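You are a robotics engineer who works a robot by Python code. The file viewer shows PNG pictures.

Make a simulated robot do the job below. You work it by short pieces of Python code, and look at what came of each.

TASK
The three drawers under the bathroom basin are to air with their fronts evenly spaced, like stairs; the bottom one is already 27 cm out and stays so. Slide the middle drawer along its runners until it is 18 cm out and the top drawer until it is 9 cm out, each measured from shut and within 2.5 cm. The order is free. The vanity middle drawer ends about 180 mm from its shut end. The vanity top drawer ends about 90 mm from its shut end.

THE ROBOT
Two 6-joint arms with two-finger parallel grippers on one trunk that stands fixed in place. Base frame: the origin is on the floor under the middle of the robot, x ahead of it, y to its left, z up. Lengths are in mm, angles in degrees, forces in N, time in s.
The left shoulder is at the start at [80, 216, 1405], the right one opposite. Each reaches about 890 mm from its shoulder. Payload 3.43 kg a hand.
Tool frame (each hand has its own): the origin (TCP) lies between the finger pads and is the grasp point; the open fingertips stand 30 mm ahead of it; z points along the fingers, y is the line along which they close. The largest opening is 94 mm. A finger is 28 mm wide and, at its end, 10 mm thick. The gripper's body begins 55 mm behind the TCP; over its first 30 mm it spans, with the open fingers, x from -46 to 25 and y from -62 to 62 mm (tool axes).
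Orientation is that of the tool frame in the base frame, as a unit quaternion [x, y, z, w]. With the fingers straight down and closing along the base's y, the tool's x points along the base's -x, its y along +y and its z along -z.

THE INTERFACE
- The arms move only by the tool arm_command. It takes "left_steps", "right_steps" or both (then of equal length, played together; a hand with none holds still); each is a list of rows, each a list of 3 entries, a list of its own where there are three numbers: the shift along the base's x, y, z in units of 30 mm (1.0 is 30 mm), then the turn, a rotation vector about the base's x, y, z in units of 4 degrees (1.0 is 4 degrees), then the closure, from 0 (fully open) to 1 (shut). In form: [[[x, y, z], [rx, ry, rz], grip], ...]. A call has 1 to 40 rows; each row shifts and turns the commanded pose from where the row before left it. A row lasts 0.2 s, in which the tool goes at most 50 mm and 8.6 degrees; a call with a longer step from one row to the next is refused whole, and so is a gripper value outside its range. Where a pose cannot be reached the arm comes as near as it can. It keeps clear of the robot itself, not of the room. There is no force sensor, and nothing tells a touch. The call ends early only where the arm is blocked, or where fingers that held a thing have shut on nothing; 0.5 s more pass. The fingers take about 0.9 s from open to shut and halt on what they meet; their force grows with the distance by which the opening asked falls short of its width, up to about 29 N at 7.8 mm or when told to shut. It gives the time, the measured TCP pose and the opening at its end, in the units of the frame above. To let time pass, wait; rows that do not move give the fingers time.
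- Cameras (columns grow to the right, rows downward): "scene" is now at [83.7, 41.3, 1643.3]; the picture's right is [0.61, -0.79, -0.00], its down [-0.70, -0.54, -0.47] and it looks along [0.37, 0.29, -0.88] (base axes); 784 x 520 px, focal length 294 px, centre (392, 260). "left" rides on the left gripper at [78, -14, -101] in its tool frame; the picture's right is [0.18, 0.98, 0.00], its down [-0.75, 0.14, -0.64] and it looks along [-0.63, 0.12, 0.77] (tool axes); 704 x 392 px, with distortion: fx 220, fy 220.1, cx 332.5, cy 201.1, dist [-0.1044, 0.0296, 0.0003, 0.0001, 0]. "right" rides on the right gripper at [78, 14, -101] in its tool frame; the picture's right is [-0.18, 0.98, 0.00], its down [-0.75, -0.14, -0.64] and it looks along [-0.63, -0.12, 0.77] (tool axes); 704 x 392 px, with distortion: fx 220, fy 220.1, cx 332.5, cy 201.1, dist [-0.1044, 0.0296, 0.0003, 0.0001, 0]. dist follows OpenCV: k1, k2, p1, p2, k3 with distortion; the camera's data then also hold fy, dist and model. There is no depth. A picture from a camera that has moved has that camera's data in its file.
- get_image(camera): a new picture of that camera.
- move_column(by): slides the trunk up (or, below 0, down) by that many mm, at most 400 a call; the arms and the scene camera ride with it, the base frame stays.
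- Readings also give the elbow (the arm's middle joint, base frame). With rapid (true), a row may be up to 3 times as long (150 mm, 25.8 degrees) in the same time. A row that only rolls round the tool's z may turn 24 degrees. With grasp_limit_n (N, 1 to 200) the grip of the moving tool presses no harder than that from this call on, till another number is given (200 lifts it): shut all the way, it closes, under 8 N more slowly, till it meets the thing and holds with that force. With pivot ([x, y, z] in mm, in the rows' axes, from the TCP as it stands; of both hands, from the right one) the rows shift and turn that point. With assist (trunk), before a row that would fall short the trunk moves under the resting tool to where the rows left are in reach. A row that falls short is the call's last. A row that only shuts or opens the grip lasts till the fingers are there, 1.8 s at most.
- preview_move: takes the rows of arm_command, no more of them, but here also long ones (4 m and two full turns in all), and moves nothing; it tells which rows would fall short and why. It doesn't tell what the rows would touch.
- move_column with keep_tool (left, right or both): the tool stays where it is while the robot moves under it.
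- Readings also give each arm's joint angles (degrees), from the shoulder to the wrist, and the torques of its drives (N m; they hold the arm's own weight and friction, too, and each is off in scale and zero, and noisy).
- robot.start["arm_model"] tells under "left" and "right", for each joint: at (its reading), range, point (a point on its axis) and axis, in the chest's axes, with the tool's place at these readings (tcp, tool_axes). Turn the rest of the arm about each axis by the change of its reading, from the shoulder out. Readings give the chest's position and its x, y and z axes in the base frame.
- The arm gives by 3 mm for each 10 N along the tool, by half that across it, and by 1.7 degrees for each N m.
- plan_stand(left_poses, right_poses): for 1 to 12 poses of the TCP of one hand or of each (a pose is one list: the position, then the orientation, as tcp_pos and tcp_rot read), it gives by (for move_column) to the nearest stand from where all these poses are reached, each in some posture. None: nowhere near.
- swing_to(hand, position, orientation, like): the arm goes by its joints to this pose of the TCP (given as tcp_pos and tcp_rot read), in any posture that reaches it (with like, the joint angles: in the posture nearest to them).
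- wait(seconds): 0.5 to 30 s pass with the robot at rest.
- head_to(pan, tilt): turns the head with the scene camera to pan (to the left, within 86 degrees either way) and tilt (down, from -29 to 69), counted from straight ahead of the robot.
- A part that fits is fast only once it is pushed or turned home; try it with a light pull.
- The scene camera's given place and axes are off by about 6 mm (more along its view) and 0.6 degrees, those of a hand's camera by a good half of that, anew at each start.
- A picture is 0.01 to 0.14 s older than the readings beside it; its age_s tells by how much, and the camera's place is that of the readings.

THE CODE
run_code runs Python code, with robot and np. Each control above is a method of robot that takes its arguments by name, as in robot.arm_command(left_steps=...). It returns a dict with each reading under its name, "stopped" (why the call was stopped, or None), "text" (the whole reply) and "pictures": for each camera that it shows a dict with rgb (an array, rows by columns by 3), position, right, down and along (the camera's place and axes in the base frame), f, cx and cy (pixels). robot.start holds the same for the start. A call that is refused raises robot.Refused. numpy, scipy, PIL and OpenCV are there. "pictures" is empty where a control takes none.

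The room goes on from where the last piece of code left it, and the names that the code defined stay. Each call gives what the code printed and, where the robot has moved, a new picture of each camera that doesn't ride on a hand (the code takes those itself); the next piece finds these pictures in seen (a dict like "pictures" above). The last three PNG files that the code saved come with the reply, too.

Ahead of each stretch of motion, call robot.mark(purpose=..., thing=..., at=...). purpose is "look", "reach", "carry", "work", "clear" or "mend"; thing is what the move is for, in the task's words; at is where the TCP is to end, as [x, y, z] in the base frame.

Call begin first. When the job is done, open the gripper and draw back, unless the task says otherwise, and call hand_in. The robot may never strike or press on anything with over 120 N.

Request:
begin()

```text
The code runs in /workdir/runs/start0.
time_s: 0.0
left_tcp_pos: [581.4, 186.0, 991.8]
left_tcp_rot: [0.0, 1.0, 0.0, 0.0]
left_finger_gap: 94.2
left_joint angles: [-3.4, 27.1, 0.0, 87.5, 0.0, -114.6, 3.4]
left_joint torques: [0.0, 18.55, 0.34, 5.29, 0.03, -0.06, -0.06]
left_elbow: [279.8, 205.1, 1098.2]
right_tcp_pos: [571.4, -283.3, 911.7]
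right_tcp_rot: [0.0, 1.0, 0.0, -0.001]
right_finger_gap: 94.0
right_joint angles: [7.8, 23.4, 0.0, 78.7, 0.0, -102.0, -7.8]
right_joint torques: [-0.97, 14.84, 0.32, 6.62, 0.32, -0.05, -0.23]
right_elbow: [257.0, -243.3, 1086.9]
trunk travel left (down, up): [-736.0, 104.0]
chest position: [-0.5, -1.3, 1405.0]
chest axes: [[1.0, 0.0, -0.0003], [0.0, 1.0, 0.0], [0.0003, 0.0, 1.0]]
head pan, tilt: [37.8, 61.7]
at 0 s; pictures: scene
```

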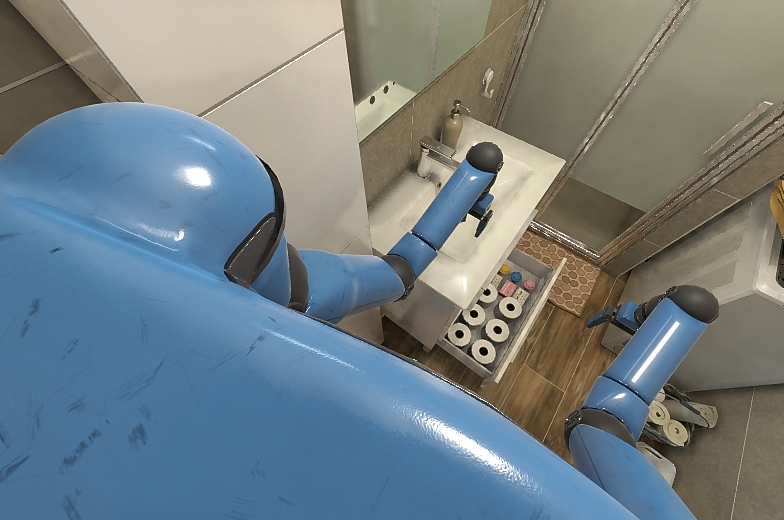

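```python
from PIL import Image
import cv2
print({k:v for k,v in robot.start.items() if k not in('pictures','text')})
P={}
for c in ['scene','left','right']:
    r=robot.get_image(camera=c)
    p=r['pictures'][c]; P[c]=p
    print(c,{k:v for k,v in p.items() if k!='rgb'})
    im=Image.fromarray(p['rgb'])
    if c=='scene': im=im.crop((350,80,784,480)).resize((1302,1200),Image.LANCZOS)
    else: im=im.resize((1408,784),Image.LANCZOS)
    im.save(c+'.png')
```

```text
{'stopped': None, 'time_s': 0.0, 'left_tcp_pos': [581.4, 186.0, 991.8], 'left_tcp_rot': [0.0, 1.0, 0.0, 0.0], 'left_finger_gap': 94.2, 'left_joint angles': [-3.4, 27.1, 0.0, 87.5, 0.0, -114.6, 3.4], 'left_joint torques': [0.0, 18.55, 0.34, 5.29, 0.03, -0.06, -0.06], 'left_elbow': [279.8, 205.1, 1098.2], 'right_tcp_pos': [571.4, -283.3, 911.7], 'right_tcp_rot': [0.0, 1.0, 0.0, -0.001], 'right_finger_gap': 94.0, 'right_joint angles': [7.8, 23.4, 0.0, 78.7, 0.0, -102.0, -7.8], 'right_joint torques': [-0.97, 14.84, 0.32, 6.62, 0.32, -0.05, -0.23], 'right_elbow': [257.0, -243.3, 1086.9], 'trunk travel left (down, up)': [-736.0, 104.0], 'chest position': [-0.5, -1.3, 1405.0], 'chest axes': [[1.0, 0.0, -0.0003], [0.0, 1.0, 0.0], [0.0003, 0.0, 1.0]], 'head pan, tilt': [37.8, 61.7], 'arm_model': {'left': {'at': [-3.39, 27.05, 0.0, 87.54, 0.0, -114.58, 3.38], 'range': [[-107.0, 107.0], [-66.0, 124.0], [0.0, 0.0], [2.0, 147.0], [-164.0, 164.0], [-115.0, 115.0], [-172.0, 172.0]], 'point': [[79.6, 215.7, 102.1], [79.6, 215.7, 0.2], [129.0, 212.7, -96.6], [277.1, 204.0, -305.7], [384.8, 197.6, -297.0], [580.7, 186.0, -207.1], [580.8, 186.0, -277.1]], 'axis': [[-0.0003, 0.0, 1.0], [-0.0591, -0.9983, 0.0], [0.0, 0.0, 0.0], [-0.0591, -0.9983, 0.0], [-0.9076, 0.0537, -0.4163], [-0.0591, -0.9983, 0.0], [-0.0004, 0.0, 1.0]], 'slides':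 [False, False, False, False, False, False, False], 'tcp': [580.8, 186.0, -412.1], 'tool_axes': [[-1.0, 0.0001, -0.0004], [0.0001, 1.0, 0.0], [0.0004, 0.0, -1.0]]}, 'right': {'at': [7.78, 23.35, 0.0, 78.66, 0.0, -102.01, -7.79], 'range': [[-107.0, 107.0], [-66.0, 124.0], [0.0, 0.0], [2.0, 147.0], [-164.0, 164.0], [-115.0, 115.0], [-172.0, 172.0]], 'point': [[79.6, -215.6, 102.1], [79.6, -215.6, 0.2], [122.3, -221.4, -99.6], [255.7, -239.7, -317.8], [361.8, -254.2, -332.8], [571.1, -282.8, -287.8], [571.1, -282.8, -357.8]], 'axis': [[0.0003, 0.0, -1.0], [-0.1354, -0.9908, 0.0], [0.0, 0.0, 0.0], [-0.1354, -0.9908, 0.0], [0.969, -0.1325, 0.2085], [-0.1354, -0.9908, 0.0001], [0.0004, -0.0001, -1.0]], 'slides': [False, False, False, False, False, False, False], 'tcp': [571.2, -282.8, -492.8], 'tool_axes': [[-1.0, 0.0, -0.0004], [0.0, 1.0, -0.0001], [0.0004, -0.0001, -1.0]]}}}
scene {'position': array([  83.7,   41.3, 1643.3]), 'right': array([ 6.124e-01, -7.906e-01, -2.000e-04]), 'down': array([-0.6964, -0.5394, -0.4733]), 'along': array([ 0.3741,  0.29  , -0.8809]), 'f': 293.9, 'cx': 392.0, 'cy': 260.0, 'age_s': 0.039}
left {'position': array([ 502.7,  168.2, 1092.8]), 'right': array([-0.1849,  0.9827, -0.0013]), 'down': array([0.7531, 0.1426, 0.6423]), 'along': array([ 0.6314,  0.1177, -0.7665]), 'f': 220.0, 'cx': 332.5, 'cy': 201.1, 'fy': 220.1, 'dist': array([-1.044e-01,  2.960e-02,  3.000e-04,  1.000e-04,  0.000e+00]), 'model': 'radial', 'age_s': 0.04}
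right {'position': array([ 495.6, -269.1, 1012.7]), 'right': array([ 1.836e-01,  9.830e-01, -7.000e-04]), 'down': array([ 0.7536, -0.1403,  0.6422]), 'along': array([ 0.6312, -0.1184, -0.7665]), 'f': 220.0, 'cx': 332.5, 'cy': 201.1, 'fy': 220.1, 'dist': array([-1.044e-01,  2.960e-02,  3.000e-04,  1.000e-04,  0.000e+00]), 'model': 'radial', 'age_s': 0.042}
at 0 s; pictures: scene.png, left.png, right.png
```

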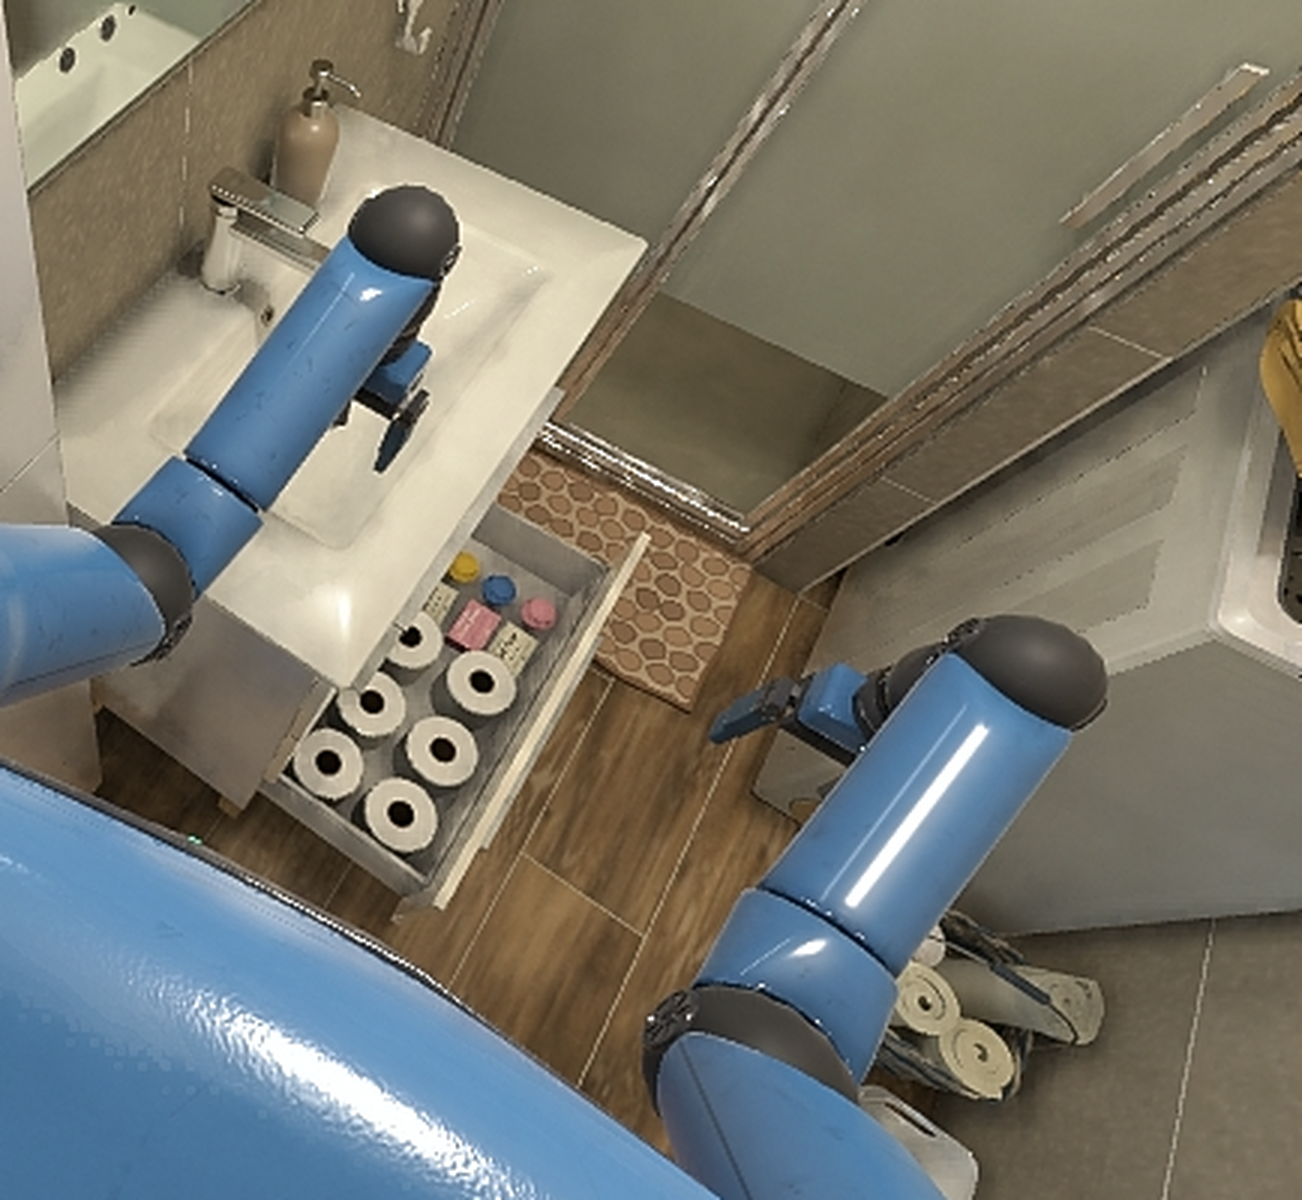

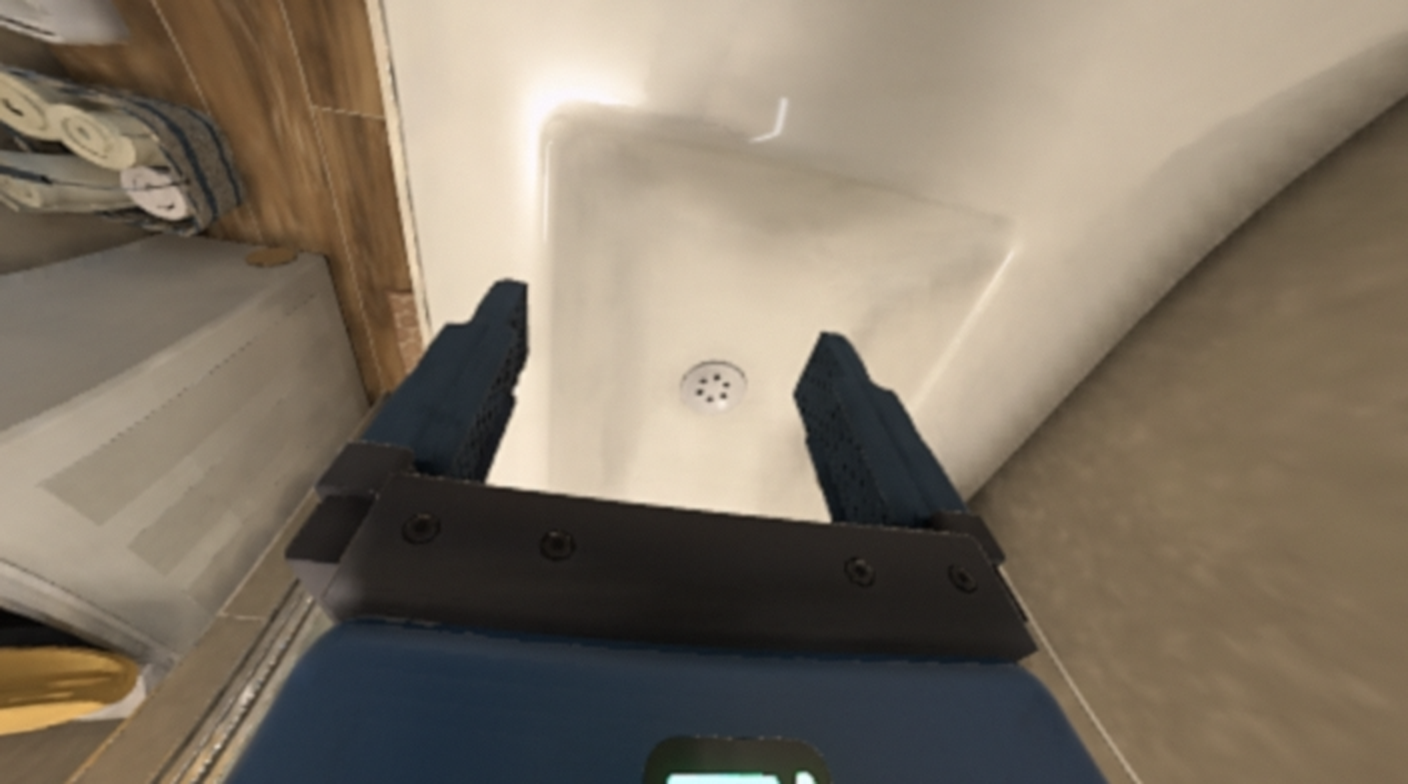

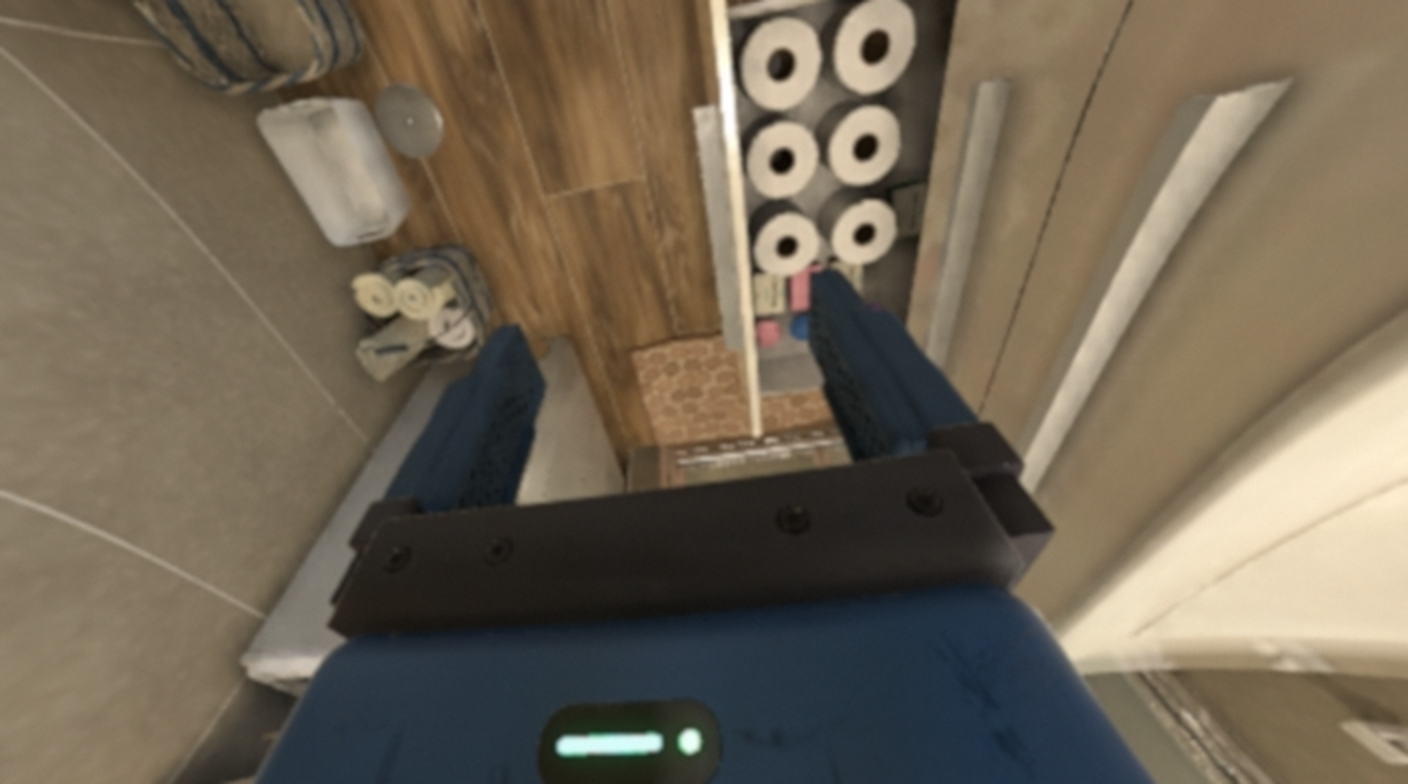

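```python
def ray(p,u,v):
    if 'dist' in p:
        K=np.array([[p['f'],0,p['cx']],[0,p['fy'],p['cy']],[0,0,1]])
        x,y=cv2.undistortPointsIter(np.array([[[u,v]]],float),K,np.array(p['dist']),None,None,(3,100,1e-10))[0,0]
    else: x,y=(u-p['cx'])/p['f'],(v-p['cy'])/p['f']
    d=np.array(p['along'])+x*np.array(p['right'])+y*np.array(p['down'])
    return np.array(p['position'],float),d/np.linalg.norm(d)
def hit(p,u,v,ax,val):
    o,d=ray(p,u,v); return o+d*(val-o[ax])/d[ax]
def proj(p,X):
    X=np.atleast_2d(np.array(X,float))-p['position']
    c=np.stack([X@p['right'],X@p['down'],X@p['along']],1)
    if 'dist' in p:
        K=np.array([[p['f'],0,p['cx']],[0,p['fy'],p['cy']],[0,0,1]])
        return cv2.projectPoints(c,np.zeros(3),np.zeros(3),K,np.array(p['dist']))[0][:,0]
    return np.stack([p['cx']+p['f']*c[:,0]/c[:,2],p['cy']+p['f']*c[:,1]/c[:,2]],1)
def tri(*obs):
    A=np.zeros((3,3));b=np.zeros(3);R=[]
    for p,u,v in obs:
        o,d=ray(p,u,v);M=np.eye(3)-np.outer(d,d);A+=M;b+=M@o;R.append((o,M))
    X=np.linalg.solve(A,b)
    return X.round(1),[round(float(np.linalg.norm(M@(X-o))),1) for o,M in R]
def crop(p,box,s,name,grid=10):
    from PIL import ImageDraw
    im=Image.fromarray(p['rgb']).crop(box).resize(((box[2]-box[0])*s,(box[3]-box[1])*s),Image.BICUBIC)
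    d=ImageDraw.Draw(im)
    for u in range(-(-box[0]//grid)*grid,box[2],grid):
        x=(u-box[0]+.5)*s; d.line([x,0,x,8],fill='red'); d.text((x+2,8),str(u),fill='red')
    for v in range(-(-box[1]//grid)*grid,box[3],grid):
        y=(v-box[1]+.5)*s; d.line([0,y,8,y],fill='red'); d.text((10,y-5),str(v),fill='red')
    im.save(name)
crop(P['right'],(330,0,670,260),4,'a.png',20)
crop(P['scene'],(410,200,590,400),6,'b.png')
```

```text
at 0 s; pictures: a.png, b.png
```

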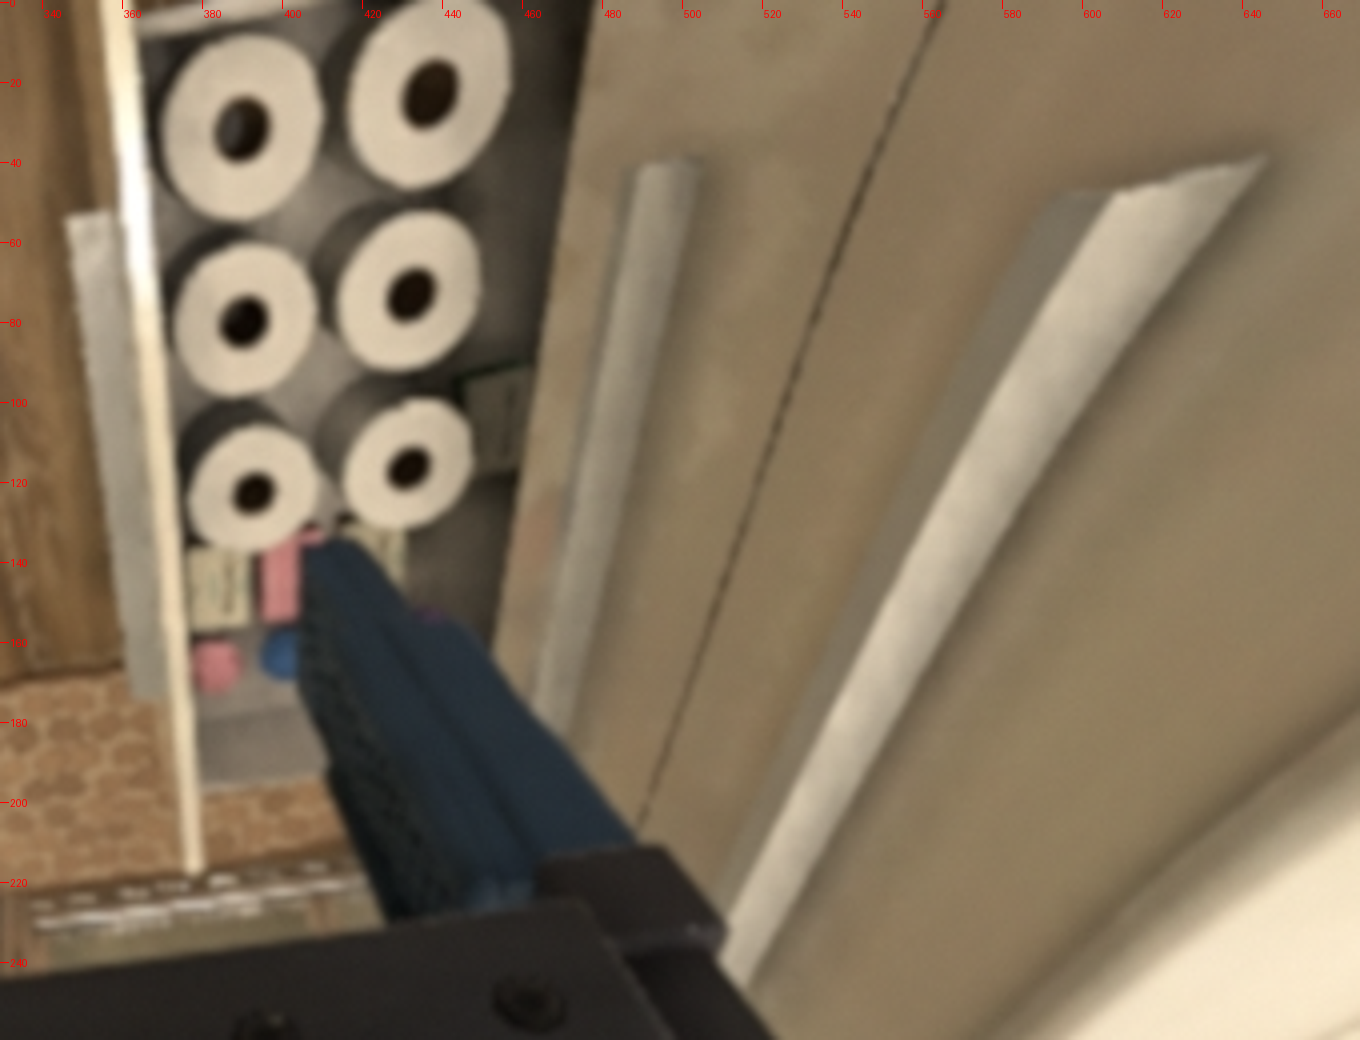

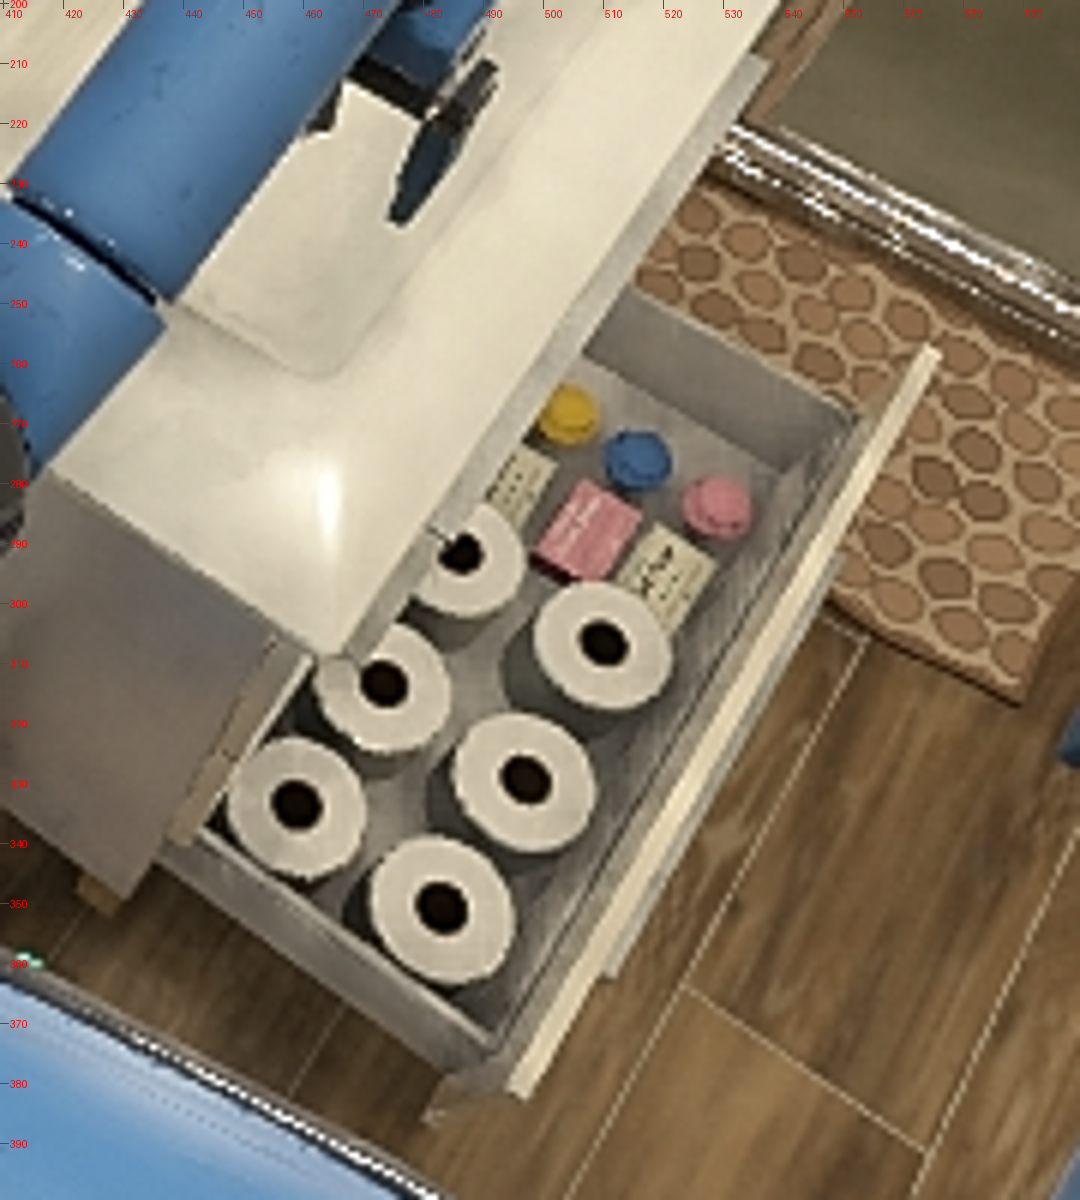

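```python
S,R=P['scene'],P['right']
print('bottom front far top',tri((S,564.5,257.6),(R,378,217)))
print('bottom handle near',tri((S,511.8,362.3),(R,346,54)))
for a,b in [((483,350.7),(390,31.5)),((497,329.3),(390.5,79.8)),((510,306.7),(393,123)),((458.7,333.7),(437,23)),((473.5,313.5),(432.5,73)),((486.2,291.7),(431.7,116.7))]:
    print('roll',tri((S,*a),(R,*b)))
print('top handle near',tri((S,484.5,290),(R,608,48)),tri((S,467.5,309),(R,608,48)))
print('mid handle near',tri((S,467.5,309),(R,490,41)))
for z in (300,330,360): print(z,hit(S,497,382.5,2,z),hit(S,566,258.5,2,z),hit(R,355,0,2,z),hit(R,376,217,2,z))
for z in (820,850,880): print(z,hit(S,464,309,2,z),hit(S,566,161,2,z),hit(S,417,277.5,2,z),hit(S,463,115,2,z))
print('floor',hit(S,428,351.5,2,0),hit(S,579.5,317,2,0),hit(R,316,175,2,0))
```

```text
bottom front far top (array([1152.9, -202.8,  366.4]), [5.7, 5.7])
bottom handle near (array([ 564.9, -241.3,  315.2]), [4.4, 4.4])
roll (array([ 533.1, -119. ,  309.7]), [4.4, 4.4])
roll (array([ 655.5, -122.3,  307.8]), [5.4, 5.4])
roll (array([ 792.1, -118.8,  302.6]), [5.4, 5.4])
roll (array([533.7,   5.8, 303.3]), [4.3, 4.3])
roll (array([656. ,   1.3, 305.4]), [4.9, 4.9])
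roll (array([791.1,   9. , 301.8]), [5.0, 5.0])
top handle near (array([566.8,  27.3, 733.7]), [2.0, 2.0]) (array([535.5,  44.4, 695.2]), [38.7, 38.7])
mid handle near (array([569.9,  35.5, 507.4]), [5.4, 5.4])
300 [ 460.71373743 -229.39107002  300.        ] [1215.42345706 -226.73589056  300.        ] [ 448.2890581 -203.5977074  300.       ] [1210.57650487 -203.11427097  300.        ]
330 [ 452.29386687 -223.34571001  330.        ] [1190.14860877 -220.74982884  330.        ] [ 450.28053874 -206.35492471  330.        ] [1180.48067893 -205.89183779  330.        ]
360 [ 443.87399631 -217.30035     360.        ] [1164.87376048 -214.76376711  360.        ] [ 452.27201939 -209.11214202  360.        ] [1150.384853   -208.66940461  360.        ]
820 [433.67131904  46.77849862 820.        ] [1191.84924109   45.44300307  820.        ] [432.11628046 213.93972605 820.        ] [1184.44809877  505.6075967   820.        ]
850 [420.91881136  46.57886913 850.        ] [1151.46969873   45.29203733  850.        ] [419.4204364  207.64895502 850.        ] [1144.33824457  488.68882116  850.        ]
880 [408.16630369  46.37923964 880.        ] [1111.09015636   45.14107159  880.        ] [406.72459234 201.358184   880.        ] [1104.22839037  471.77004562  880.        ]
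floor [454.94540579  81.61598088   0.        ] [1147.44993919 -497.54795083    0.        ] [1129.87163025 -480.12084145    0.        ]
at 0 s; pictures: none, as the robot has not moved
```

```python
crop(R,(570,20,670,100),12,'a.png',10)
crop(R,(460,20,530,80),14,'b.png',10)
for n,uv in dict(lipbot=(594,47),corner=(608,48),root=(646,38),mlip=(486,42),mcorner=(490,41),mroot=(504,39)).items():
    print(n,hit(R,*uv,0,567).round(1))
for n,uv in dict(gap=(564,2),gap2=(490,205),mbot=(477,2),mbot2=(453,162),top=(668,178),top2=(580,255)).items():
    print(n,hit(R,*uv,1,58).round(1))
print(hit(R,363,174,2,315),hit(S,537.3,210,2,734))
Image.fromarray(S['rgb']).resize((1568,1040),Image.LANCZOS).save('c.png')
```

```text
lipbot [567.   39.6 705.5]
corner [567.   35.1 724.9]
root [567.   63.4 725.8]
mlip [567.   30.2 497.6]
mcorner [567.   40.3 493.7]
mroot [567.   63.7 500.1]
gap [523.3  58.  613.7]
gap2 [909.3  58.  613.9]
mbot [501.8  58.  383.6]
mbot2 [915.9  58.  389.3]
top [679.6  58.  829.9]
top2 [823.   58.  829.2]
[ 960.43386135 -239.64767585  315.        ] [987.16041116  30.96795594 734.        ]
at 0 s; pictures: a.png, b.png, c.png
```

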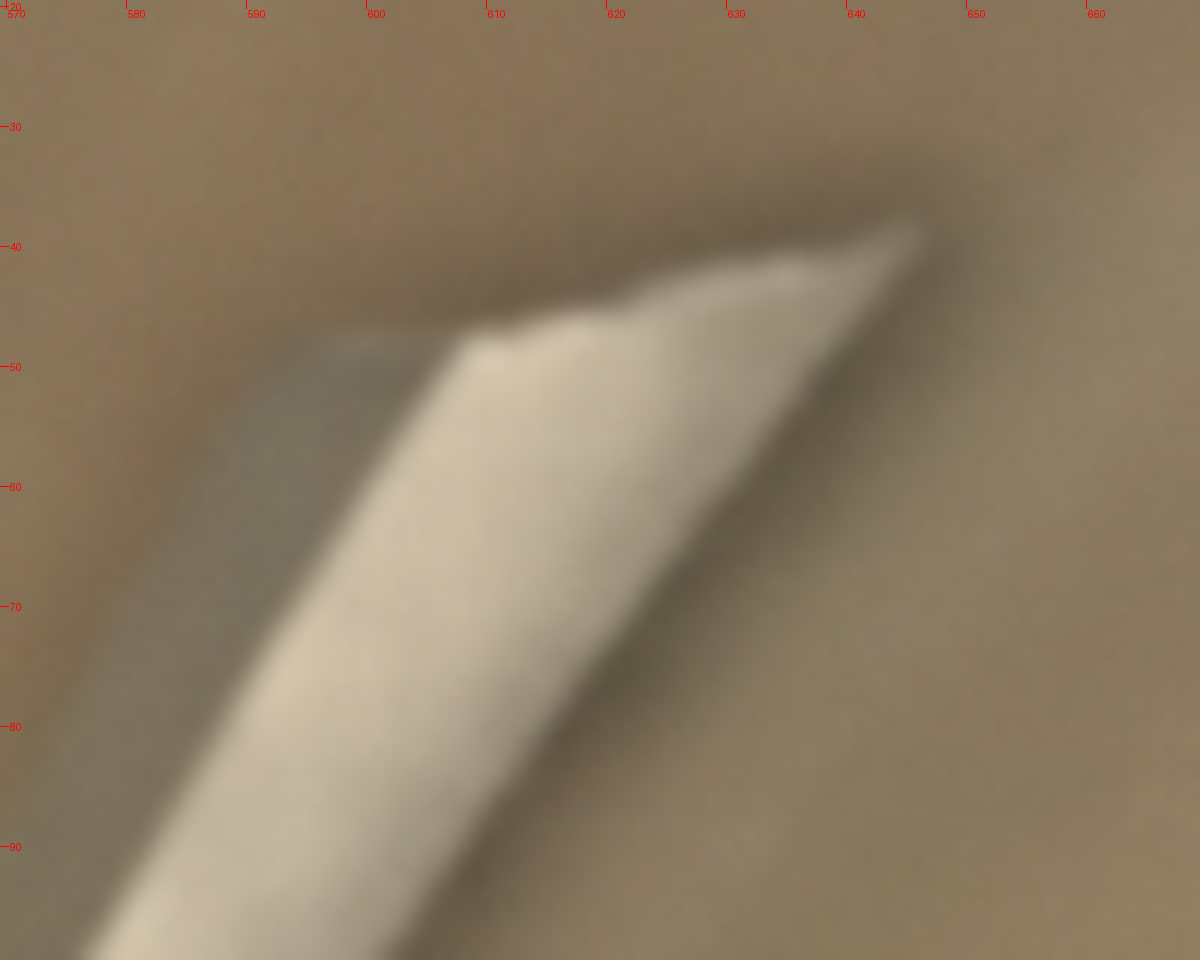

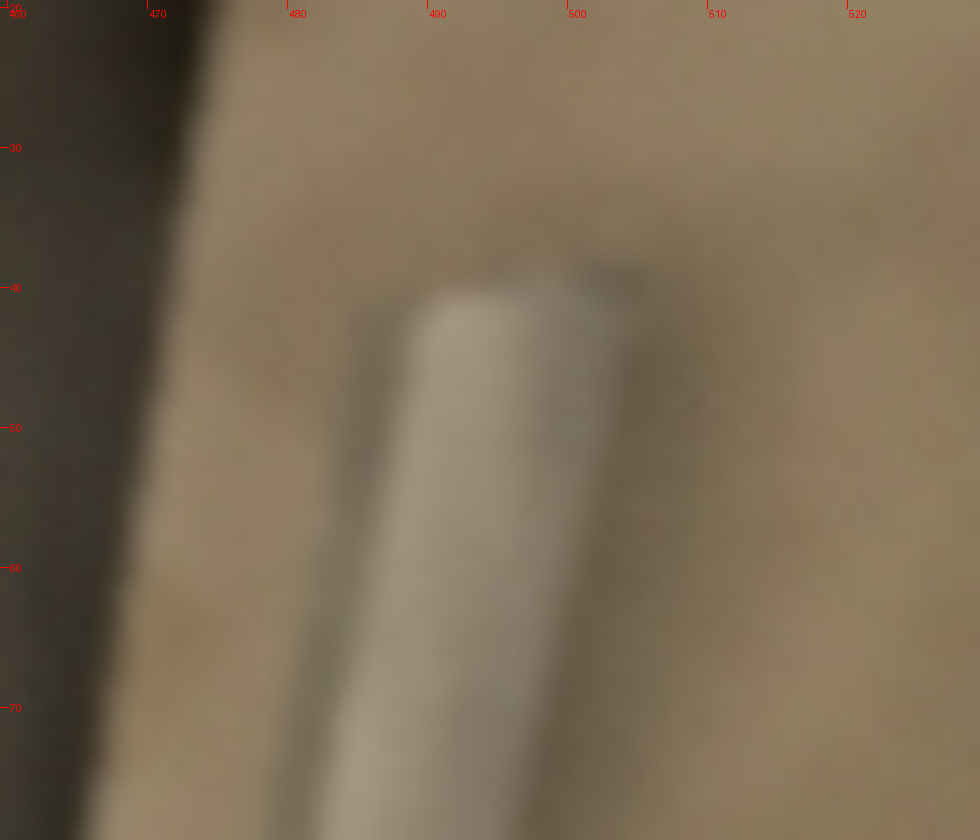

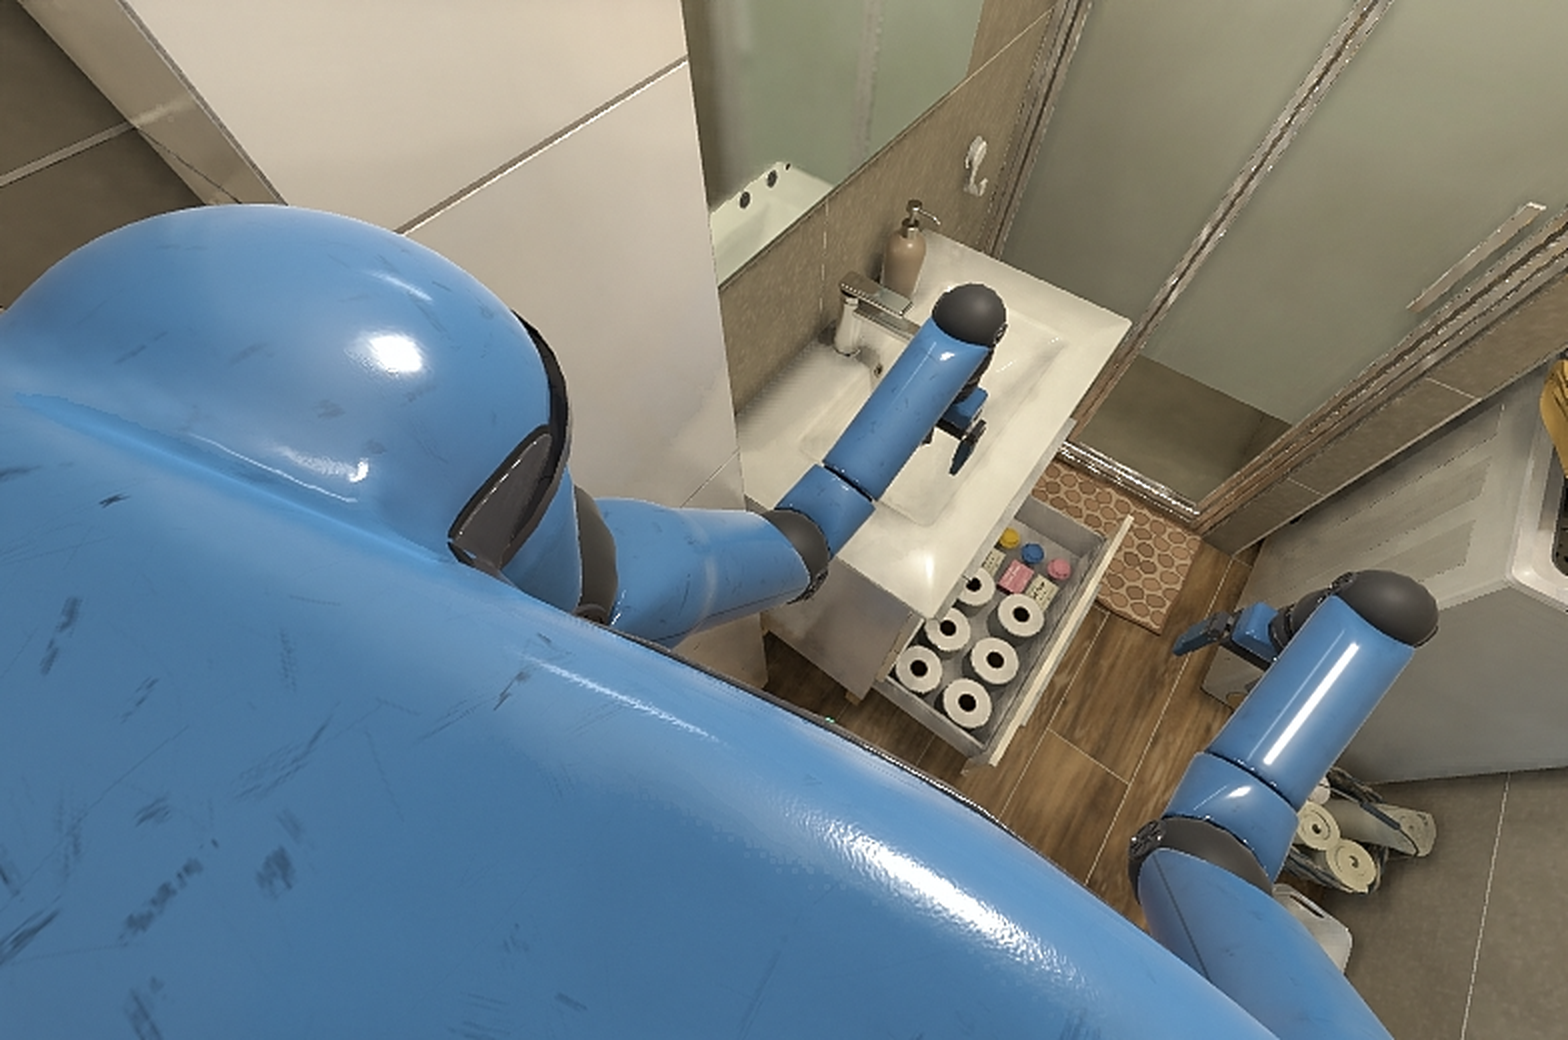

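```python
from scipy.spatial.transform import Rotation as Rot, Slerp
print('wall corner floor',hit(S,383.5,342,2,0).round())
for z in (860,1200,1500): print(z,hit(S,372,248,2,z).round(),hit(S,343,29,2,z).round())
for uv in [(343,29),(200,116),(135,100),(60,0),(368,226),(345,250)]: print(uv,hit(S,*uv,1,340).round())
print('washer',hit(S,601,344,2,0).round(),hit(S,757,293,2,850).round())
qH=(Rot.from_rotvec([np.pi/2,0,0])*Rot.from_quat([0,1,0,0])).as_quat()
print(qH,Rot.from_quat(qH).as_matrix().round(2))
for poses in ([[620,y,715,*qH] for y in (28,-62,-120)],[[620,y,490,*qH] for y in (28,-152,-220)]):
    print(robot.plan_stand(right_poses=[list(map(float,p)) for p in poses])['text'])
def rows(p0,q0,p1,q1,g,n,g0=None):
    t=np.linspace(0,1,n+1); s=(1-np.cos(np.pi*t))/2*0.6+0.4*t; ds=np.diff(s)
    dp=(np.array(p1,float)-np.array(p0,float))/30
    dr=np.degrees((Rot.from_quat(q1)*Rot.from_quat(q0).inv()).as_rotvec())/4
    return [[(dp*d).tolist(),(dr*d).tolist(),float(g if g0 is None else g0+(g-g0)*s[i+1])] for i,d in enumerate(ds)]
st=robot.start
L=rows(st['left_tcp_pos'],st['left_tcp_rot'],[290,186,975],[0,1,0,0],0,16)
Rr=rows(st['right_tcp_pos'],st['right_tcp_rot'],[620,-70,1090],qH,0,16)
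print(robot.preview_move(left_steps=L,right_steps=Rr)['text'])
```

```text
wall corner floor [347. 305.   0.]
860 [412. 374. 860.] [1345. 1343.  860.]
1200 [ 269.  230. 1200.] [ 797.  778. 1200.]
1500 [ 144.  102. 1500.] [ 314.  279. 1500.]
(343, 29) [ 373.  340. 1464.]
(200, 116) [ 172.  340. 1462.]
(135, 100) [ 135.  340. 1497.]
(60, 0) [ 137.  340. 1560.]
(368, 226) [ 374.  340. 1051.]
(345, 250) [ 290.  340. 1049.]
washer [1071. -648.   -0.] [ 981. -598.  850.]
[0.         0.70710678 0.70710678 0.        ] [[-1.  0.  0.]
 [ 0.  0.  1.]
 [ 0.  1. -0.]]
by: -700.0
by: -700.0
left hand would fall short: row 2, 3, 4, 5, 6, 7, 8, 9, 10, 11, 12, 13, 15 (row 2: joint 5 at its end (1 is at the shoulder); short by 12.0 mm and 0.0 degrees; the last pose is in reach with the trunk moved by 50.0 mm; with assist the robot looks for a place from which the rows are in reach)
at 0 s; pictures: scene
```

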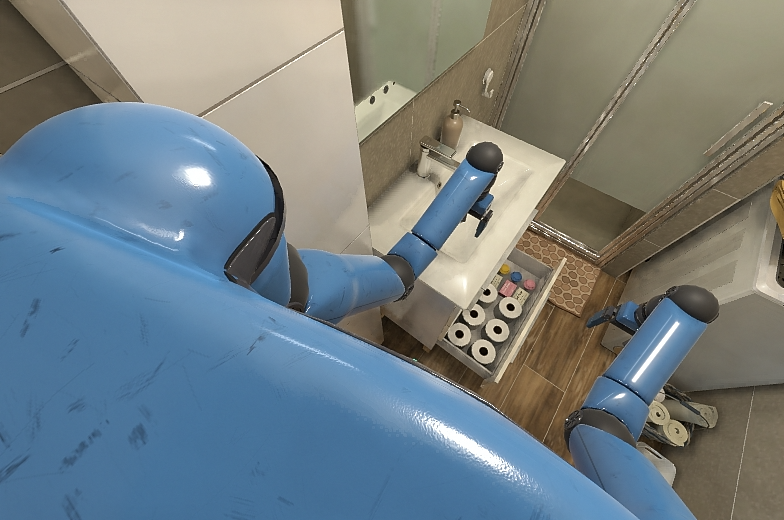

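```python
from scipy.optimize import least_squares
def fk(h,q,cz):
    m=st['arm_model'][h]; pts=np.array(m['point']);ax=np.array(m['axis']);T=np.eye(3);t=np.zeros(3);J=[]
    for i in range(7):
        J.append(T@pts[i]+t)
        Ri=Rot.from_rotvec(ax[i]*np.radians(q[i]-m['at'][i])).as_matrix()
        t=t+T@(pts[i]-Ri@pts[i]);T=T@Ri
    o=np.array([-.5,-1.3,cz])
    return T@np.array(m['tcp'])+t+o,T@np.array(m['tool_axes']).T,np.array(J)+o
def ik(h,p,quat,cz,q0):
    Rt=Rot.from_quat(quat)
    def f(q):
        a,b,_=fk(h,q,cz);return np.r_[a-p,300*(Rot.from_matrix(b)*Rt.inv()).as_rotvec(),q[2]]
    s=least_squares(f,q0);return s.x.round(0),round(np.linalg.norm(s.fun),1),fk(h,s.x,cz)[2][3].round()
for rel in (-315,-250,-150,-50):
  for y in (28,-62,-152,-215):
    print(rel,y,ik('right',np.array([620,y,1405+rel]),qH,1405,[0,30,0,70,-80,-90,0]))
qL=(Rot.from_rotvec([0,-np.radians(14),0])*Rot.from_quat([0,1,0,0])).as_quat()
print(Rot.from_quat(qL).as_matrix().round(2))
print(ik('left',np.array([320,200,992]),qL,1405,st['left_joint angles']))
L=rows(st['left_tcp_pos'],st['left_tcp_rot'],[320,200,992],qL,0,14)
Rr=rows(st['right_tcp_pos'],st['right_tcp_rot'],[620,-70,1090],qH,0,14)
print(robot.preview_move(left_steps=L,right_steps=Rr)['text'])
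```

```text
-315 28 (array([ -4.,  32.,  -0.,  60.,  90., -86.,   2.]), np.float64(0.0), array([ 302., -200., 1118.]))
-315 -62 (array([  5.,  32.,   0.,  59.,  90., -95.,   2.]), np.float64(0.0), array([ 303., -238., 1118.]))
-315 -152 (array([  15.,   36.,   -0.,   53.,   90., -105.,   -1.]), np.float64(0.0), array([ 313., -278., 1133.]))
-315 -215 (array([  21.,   41.,    0.,   44.,   88., -111.,   -5.]), np.float64(0.0), array([ 327., -310., 1155.]))
-250 28 (array([ -4.,  32.,  -0.,  71.,  89., -86.,  13.]), np.float64(0.0), array([ 303., -200., 1118.]))
-250 -62 (array([  5.,  32.,   0.,  71.,  91., -95.,  13.]), np.float64(0.0), array([ 304., -238., 1119.]))
-250 -152 (array([  15.,   35.,    0.,   66.,   93., -104.,   11.]), np.float64(0.0), array([ 311., -277., 1131.]))
-250 -215 (array([  21.,   39.,   -0.,   59.,   93., -110.,    8.]), np.float64(0.0), array([ 321., -308., 1148.]))
-150 28 (array([ -4.,  37.,   0.,  82.,  88., -86.,  29.]), np.float64(0.0), array([ 324., -199., 1136.]))
-150 -62 (array([  5.,  37.,   0.,  82.,  93., -95.,  28.]), np.float64(0.0), array([ 324., -240., 1137.]))
-150 -152 (array([  15.,   39.,    0.,   77.,   97., -103.,   27.]), np.float64(0.0), array([ 328., -282., 1148.]))
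-150 -215 (array([  21.,   42.,   -0.,   71.,   99., -109.,   25.]), np.float64(0.0), array([ 333., -312., 1163.]))
-50 28 (array([ -4.,  44.,  -0.,  87.,  87., -87.,  42.]), np.float64(0.0), array([ 358., -196., 1172.]))
-50 -62 (array([  5.,  44.,  -0.,  87.,  94., -94.,  42.]), np.float64(0.0), array([ 358., -243., 1173.]))
-50 -152 (array([  15.,   47.,    0.,   82.,   99., -101.,   40.]), np.float64(0.0), array([ 359., -289., 1183.]))
-50 -215 (array([  21.,   49.,   -0.,   77.,  102., -107.,   38.]), np.float64(0.0), array([ 359., -322., 1198.]))
[[-0.97  0.    0.24]
 [ 0.    1.    0.  ]
 [-0.24  0.   -0.97]]
(array([  -4.,  -21.,    0.,  143.,   -1., -108.,    4.]), np.float64(0.0), array([ -18.,  222., 1054.]))
left hand would fall short: row 2, 4, 6 (row 2: joint 5 at its end (1 is at the shoulder); short by 8.0 mm and 0.0 degrees; another posture of the arm reaches the last pose; with assist the robot looks for a place from which the rows are in reach)
at 0 s; pictures: scene
```

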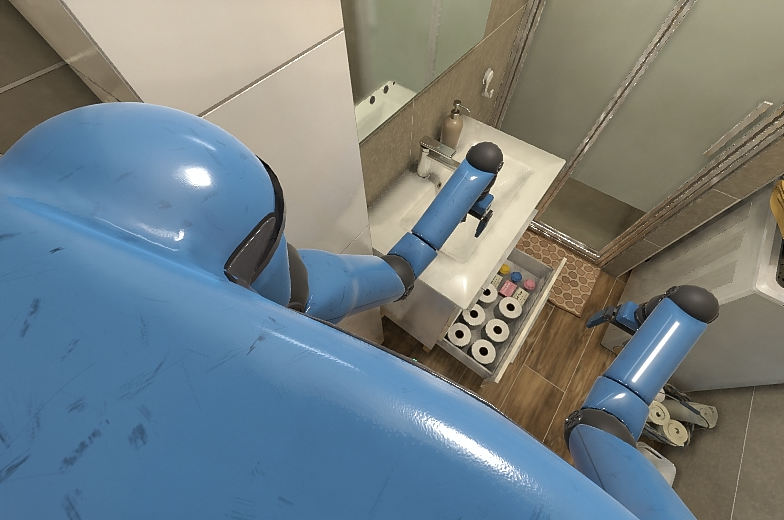

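```python
qL=(Rot.from_rotvec([0,-np.radians(12),0])*Rot.from_quat([0,1,0,0])).as_quat()
n=15
L=rows(st['left_tcp_pos'],st['left_tcp_rot'],[315,198,975],qL,0,n)
L2=rows(st['left_tcp_pos'],st['left_tcp_rot'],[315,198,975],qL,0,8)
for i in range(n): L[i][1]=L2[i][1] if i<8 else [0,0,0]
Rr=rows(st['right_tcp_pos'],st['right_tcp_rot'],[575,-75,1095],qH,0.25,n,0)
t=robot.preview_move(left_steps=L,right_steps=Rr)['text'];print(t)
if 'short' not in t:
    robot.mark(purpose='reach',thing='vanity top drawer',at=[575,-75,1095])
    r=robot.arm_command(left_steps=L,right_steps=Rr);print(r['text'])
    P1={}
    for c in ['left','right']:
        P1[c]=robot.get_image(camera=c)['pictures'][c]
        Image.fromarray(P1[c]['rgb']).resize((1408,784),Image.LANCZOS).save(c+'.png')
```

```text
every row is in reach
time_s: 3.5
left_tcp_pos: [315.2, 198.7, 976.1]
left_tcp_rot: [0.0, 0.994, 0.0, 0.105]
left_finger_gap: 94.2
left_joint angles: [-5.2, -22.5, 0.0, 141.4, -1.0, -106.8, 4.7]
left_joint torques: [0.49, 2.87, 0.46, 5.5, 0.02, 0.32, -0.07]
left_elbow: [-23.2, 224.2, 1053.4]
right_tcp_pos: [573.8, -75.0, 1095.2]
right_tcp_rot: [0.0, 0.707, 0.707, 0.0]
right_finger_gap: 71.9
right_joint angles: [7.3, 23.6, 0.0, 74.5, 91.0, -97.3, 8.2]
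right_joint torques: [-0.75, 14.26, 0.15, 6.36, 1.44, 0.1, -0.25]
right_elbow: [256.9, -237.3, 1084.4]
left joints allow a turn about the tool's z of: [170.0, -160.0]
right joints allow a turn about the tool's z of: [160.0, -180.0]
trunk travel left (down, up): [-736.0, 104.0]
chest position: [-1.0, -1.2, 1405.0]
chest axes: [[1.0, 0.0, 0.0], [0.0, 1.0, -0.0001], [0.0, 0.0001, 1.0]]
head pan, tilt: [37.8, 61.7]
at 4 s; pictures: scene, left.png, right.png
```

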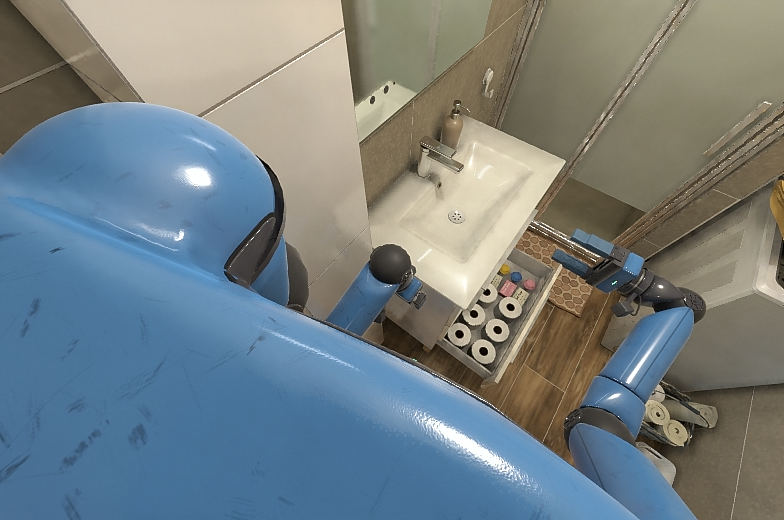

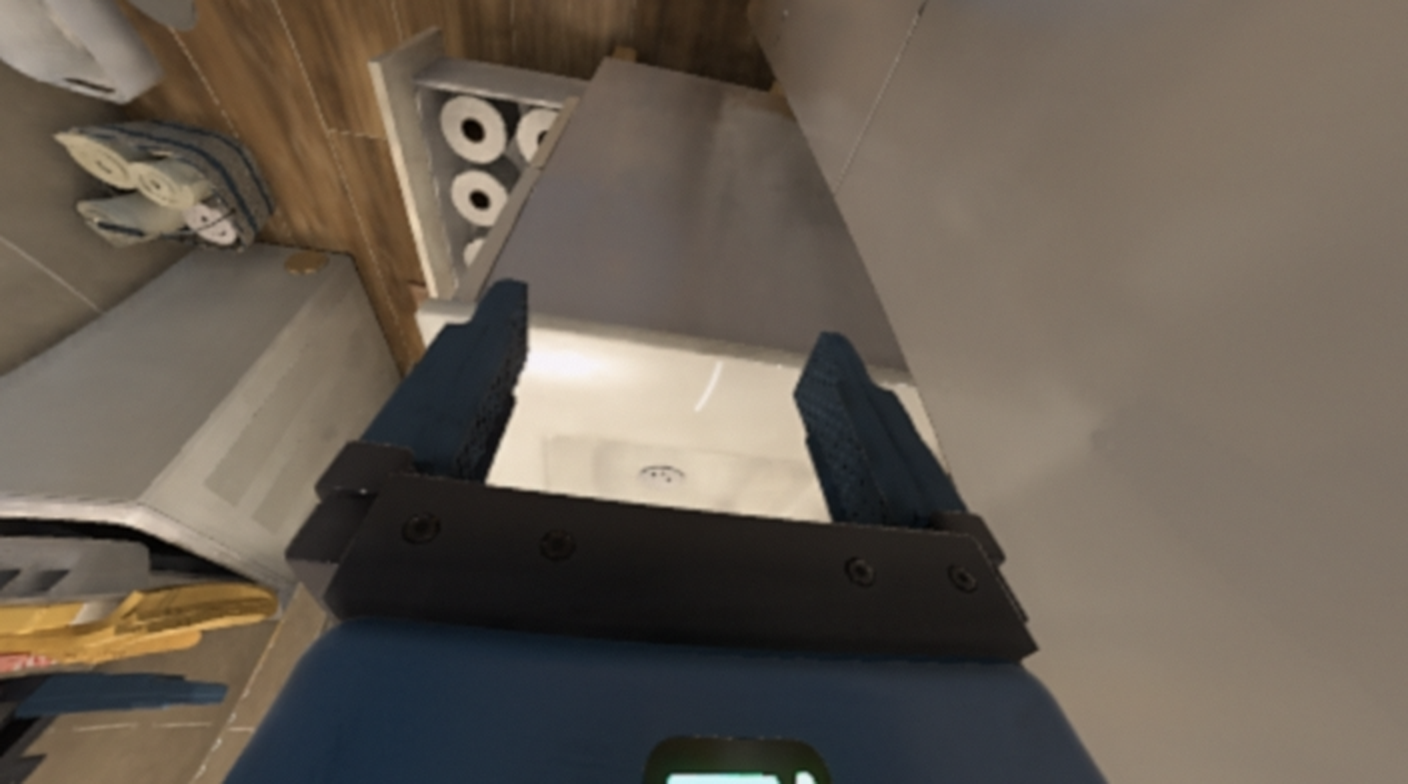

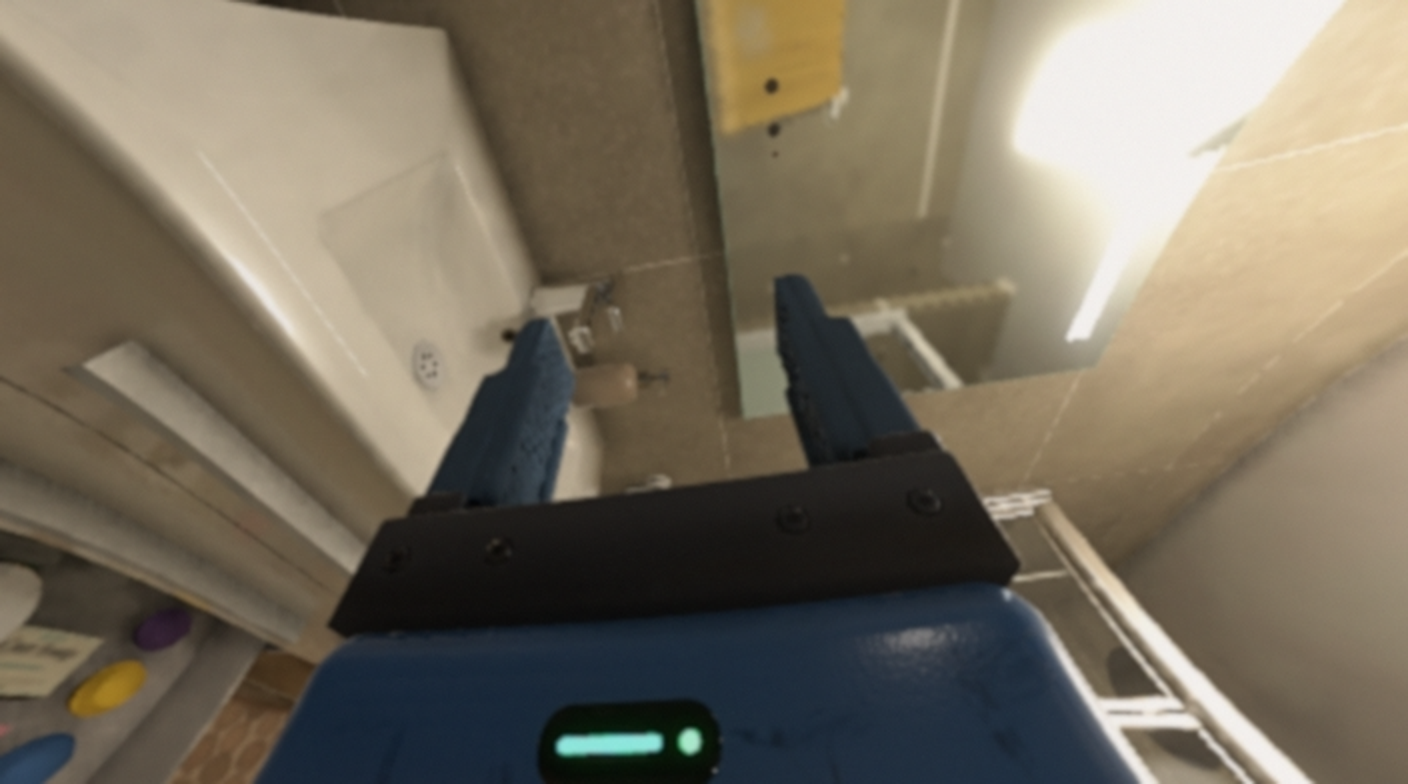

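```python
Lp=P1['left'];R1=P1['right']
print('basin corner',tri((S,464,309),(Lp,208.5,157)))
print('side bottom',hit(Lp,303,29,0,440).round(),hit(Lp,390,47,0,440).round())
print('wall corner',tri((S,368,226),(S,368,226)) if 0 else '',hit(Lp,375,12,2,0).round(),hit(Lp,418,97,2,640).round())
print('bottom front corner',tri((S,497,382.5),(Lp,185,31)))
print('mid front lower corner',hit(Lp,289.5,48.5,0,445).round(),hit(Lp,283,48,0,445).round(),hit(Lp,185,31,0,445).round())
print('handle corner',tri((R,608,48),(R1,41,182)),'root',tri((R,646,38),(R1,66,170)),'lip',tri((R,594,47),(R1,33,184.5)))
```

```text
basin corner (array([422.5,  47.6, 849.7]), [1.7, 1.7])
side bottom [440.  78. 126.] [440. 405. 105.]
wall corner  [361. 331.   0.] [384. 364. 640.]
bottom front corner (array([ 439. , -215.5,  369.3]), [2.2, 2.2])
mid front lower corner [445.  67. 338.] [445.  49. 343.] [ 445. -230.  343.]
handle corner (array([567.3,  30.1, 729.6]), [1.4, 1.4]) root (array([567.4,  58.7, 729.8]), [1.3, 1.3]) lip (array([568. ,  31.8, 713.4]), [2.8, 2.8])
at 4 s; pictures: none, as the robot has not moved
```

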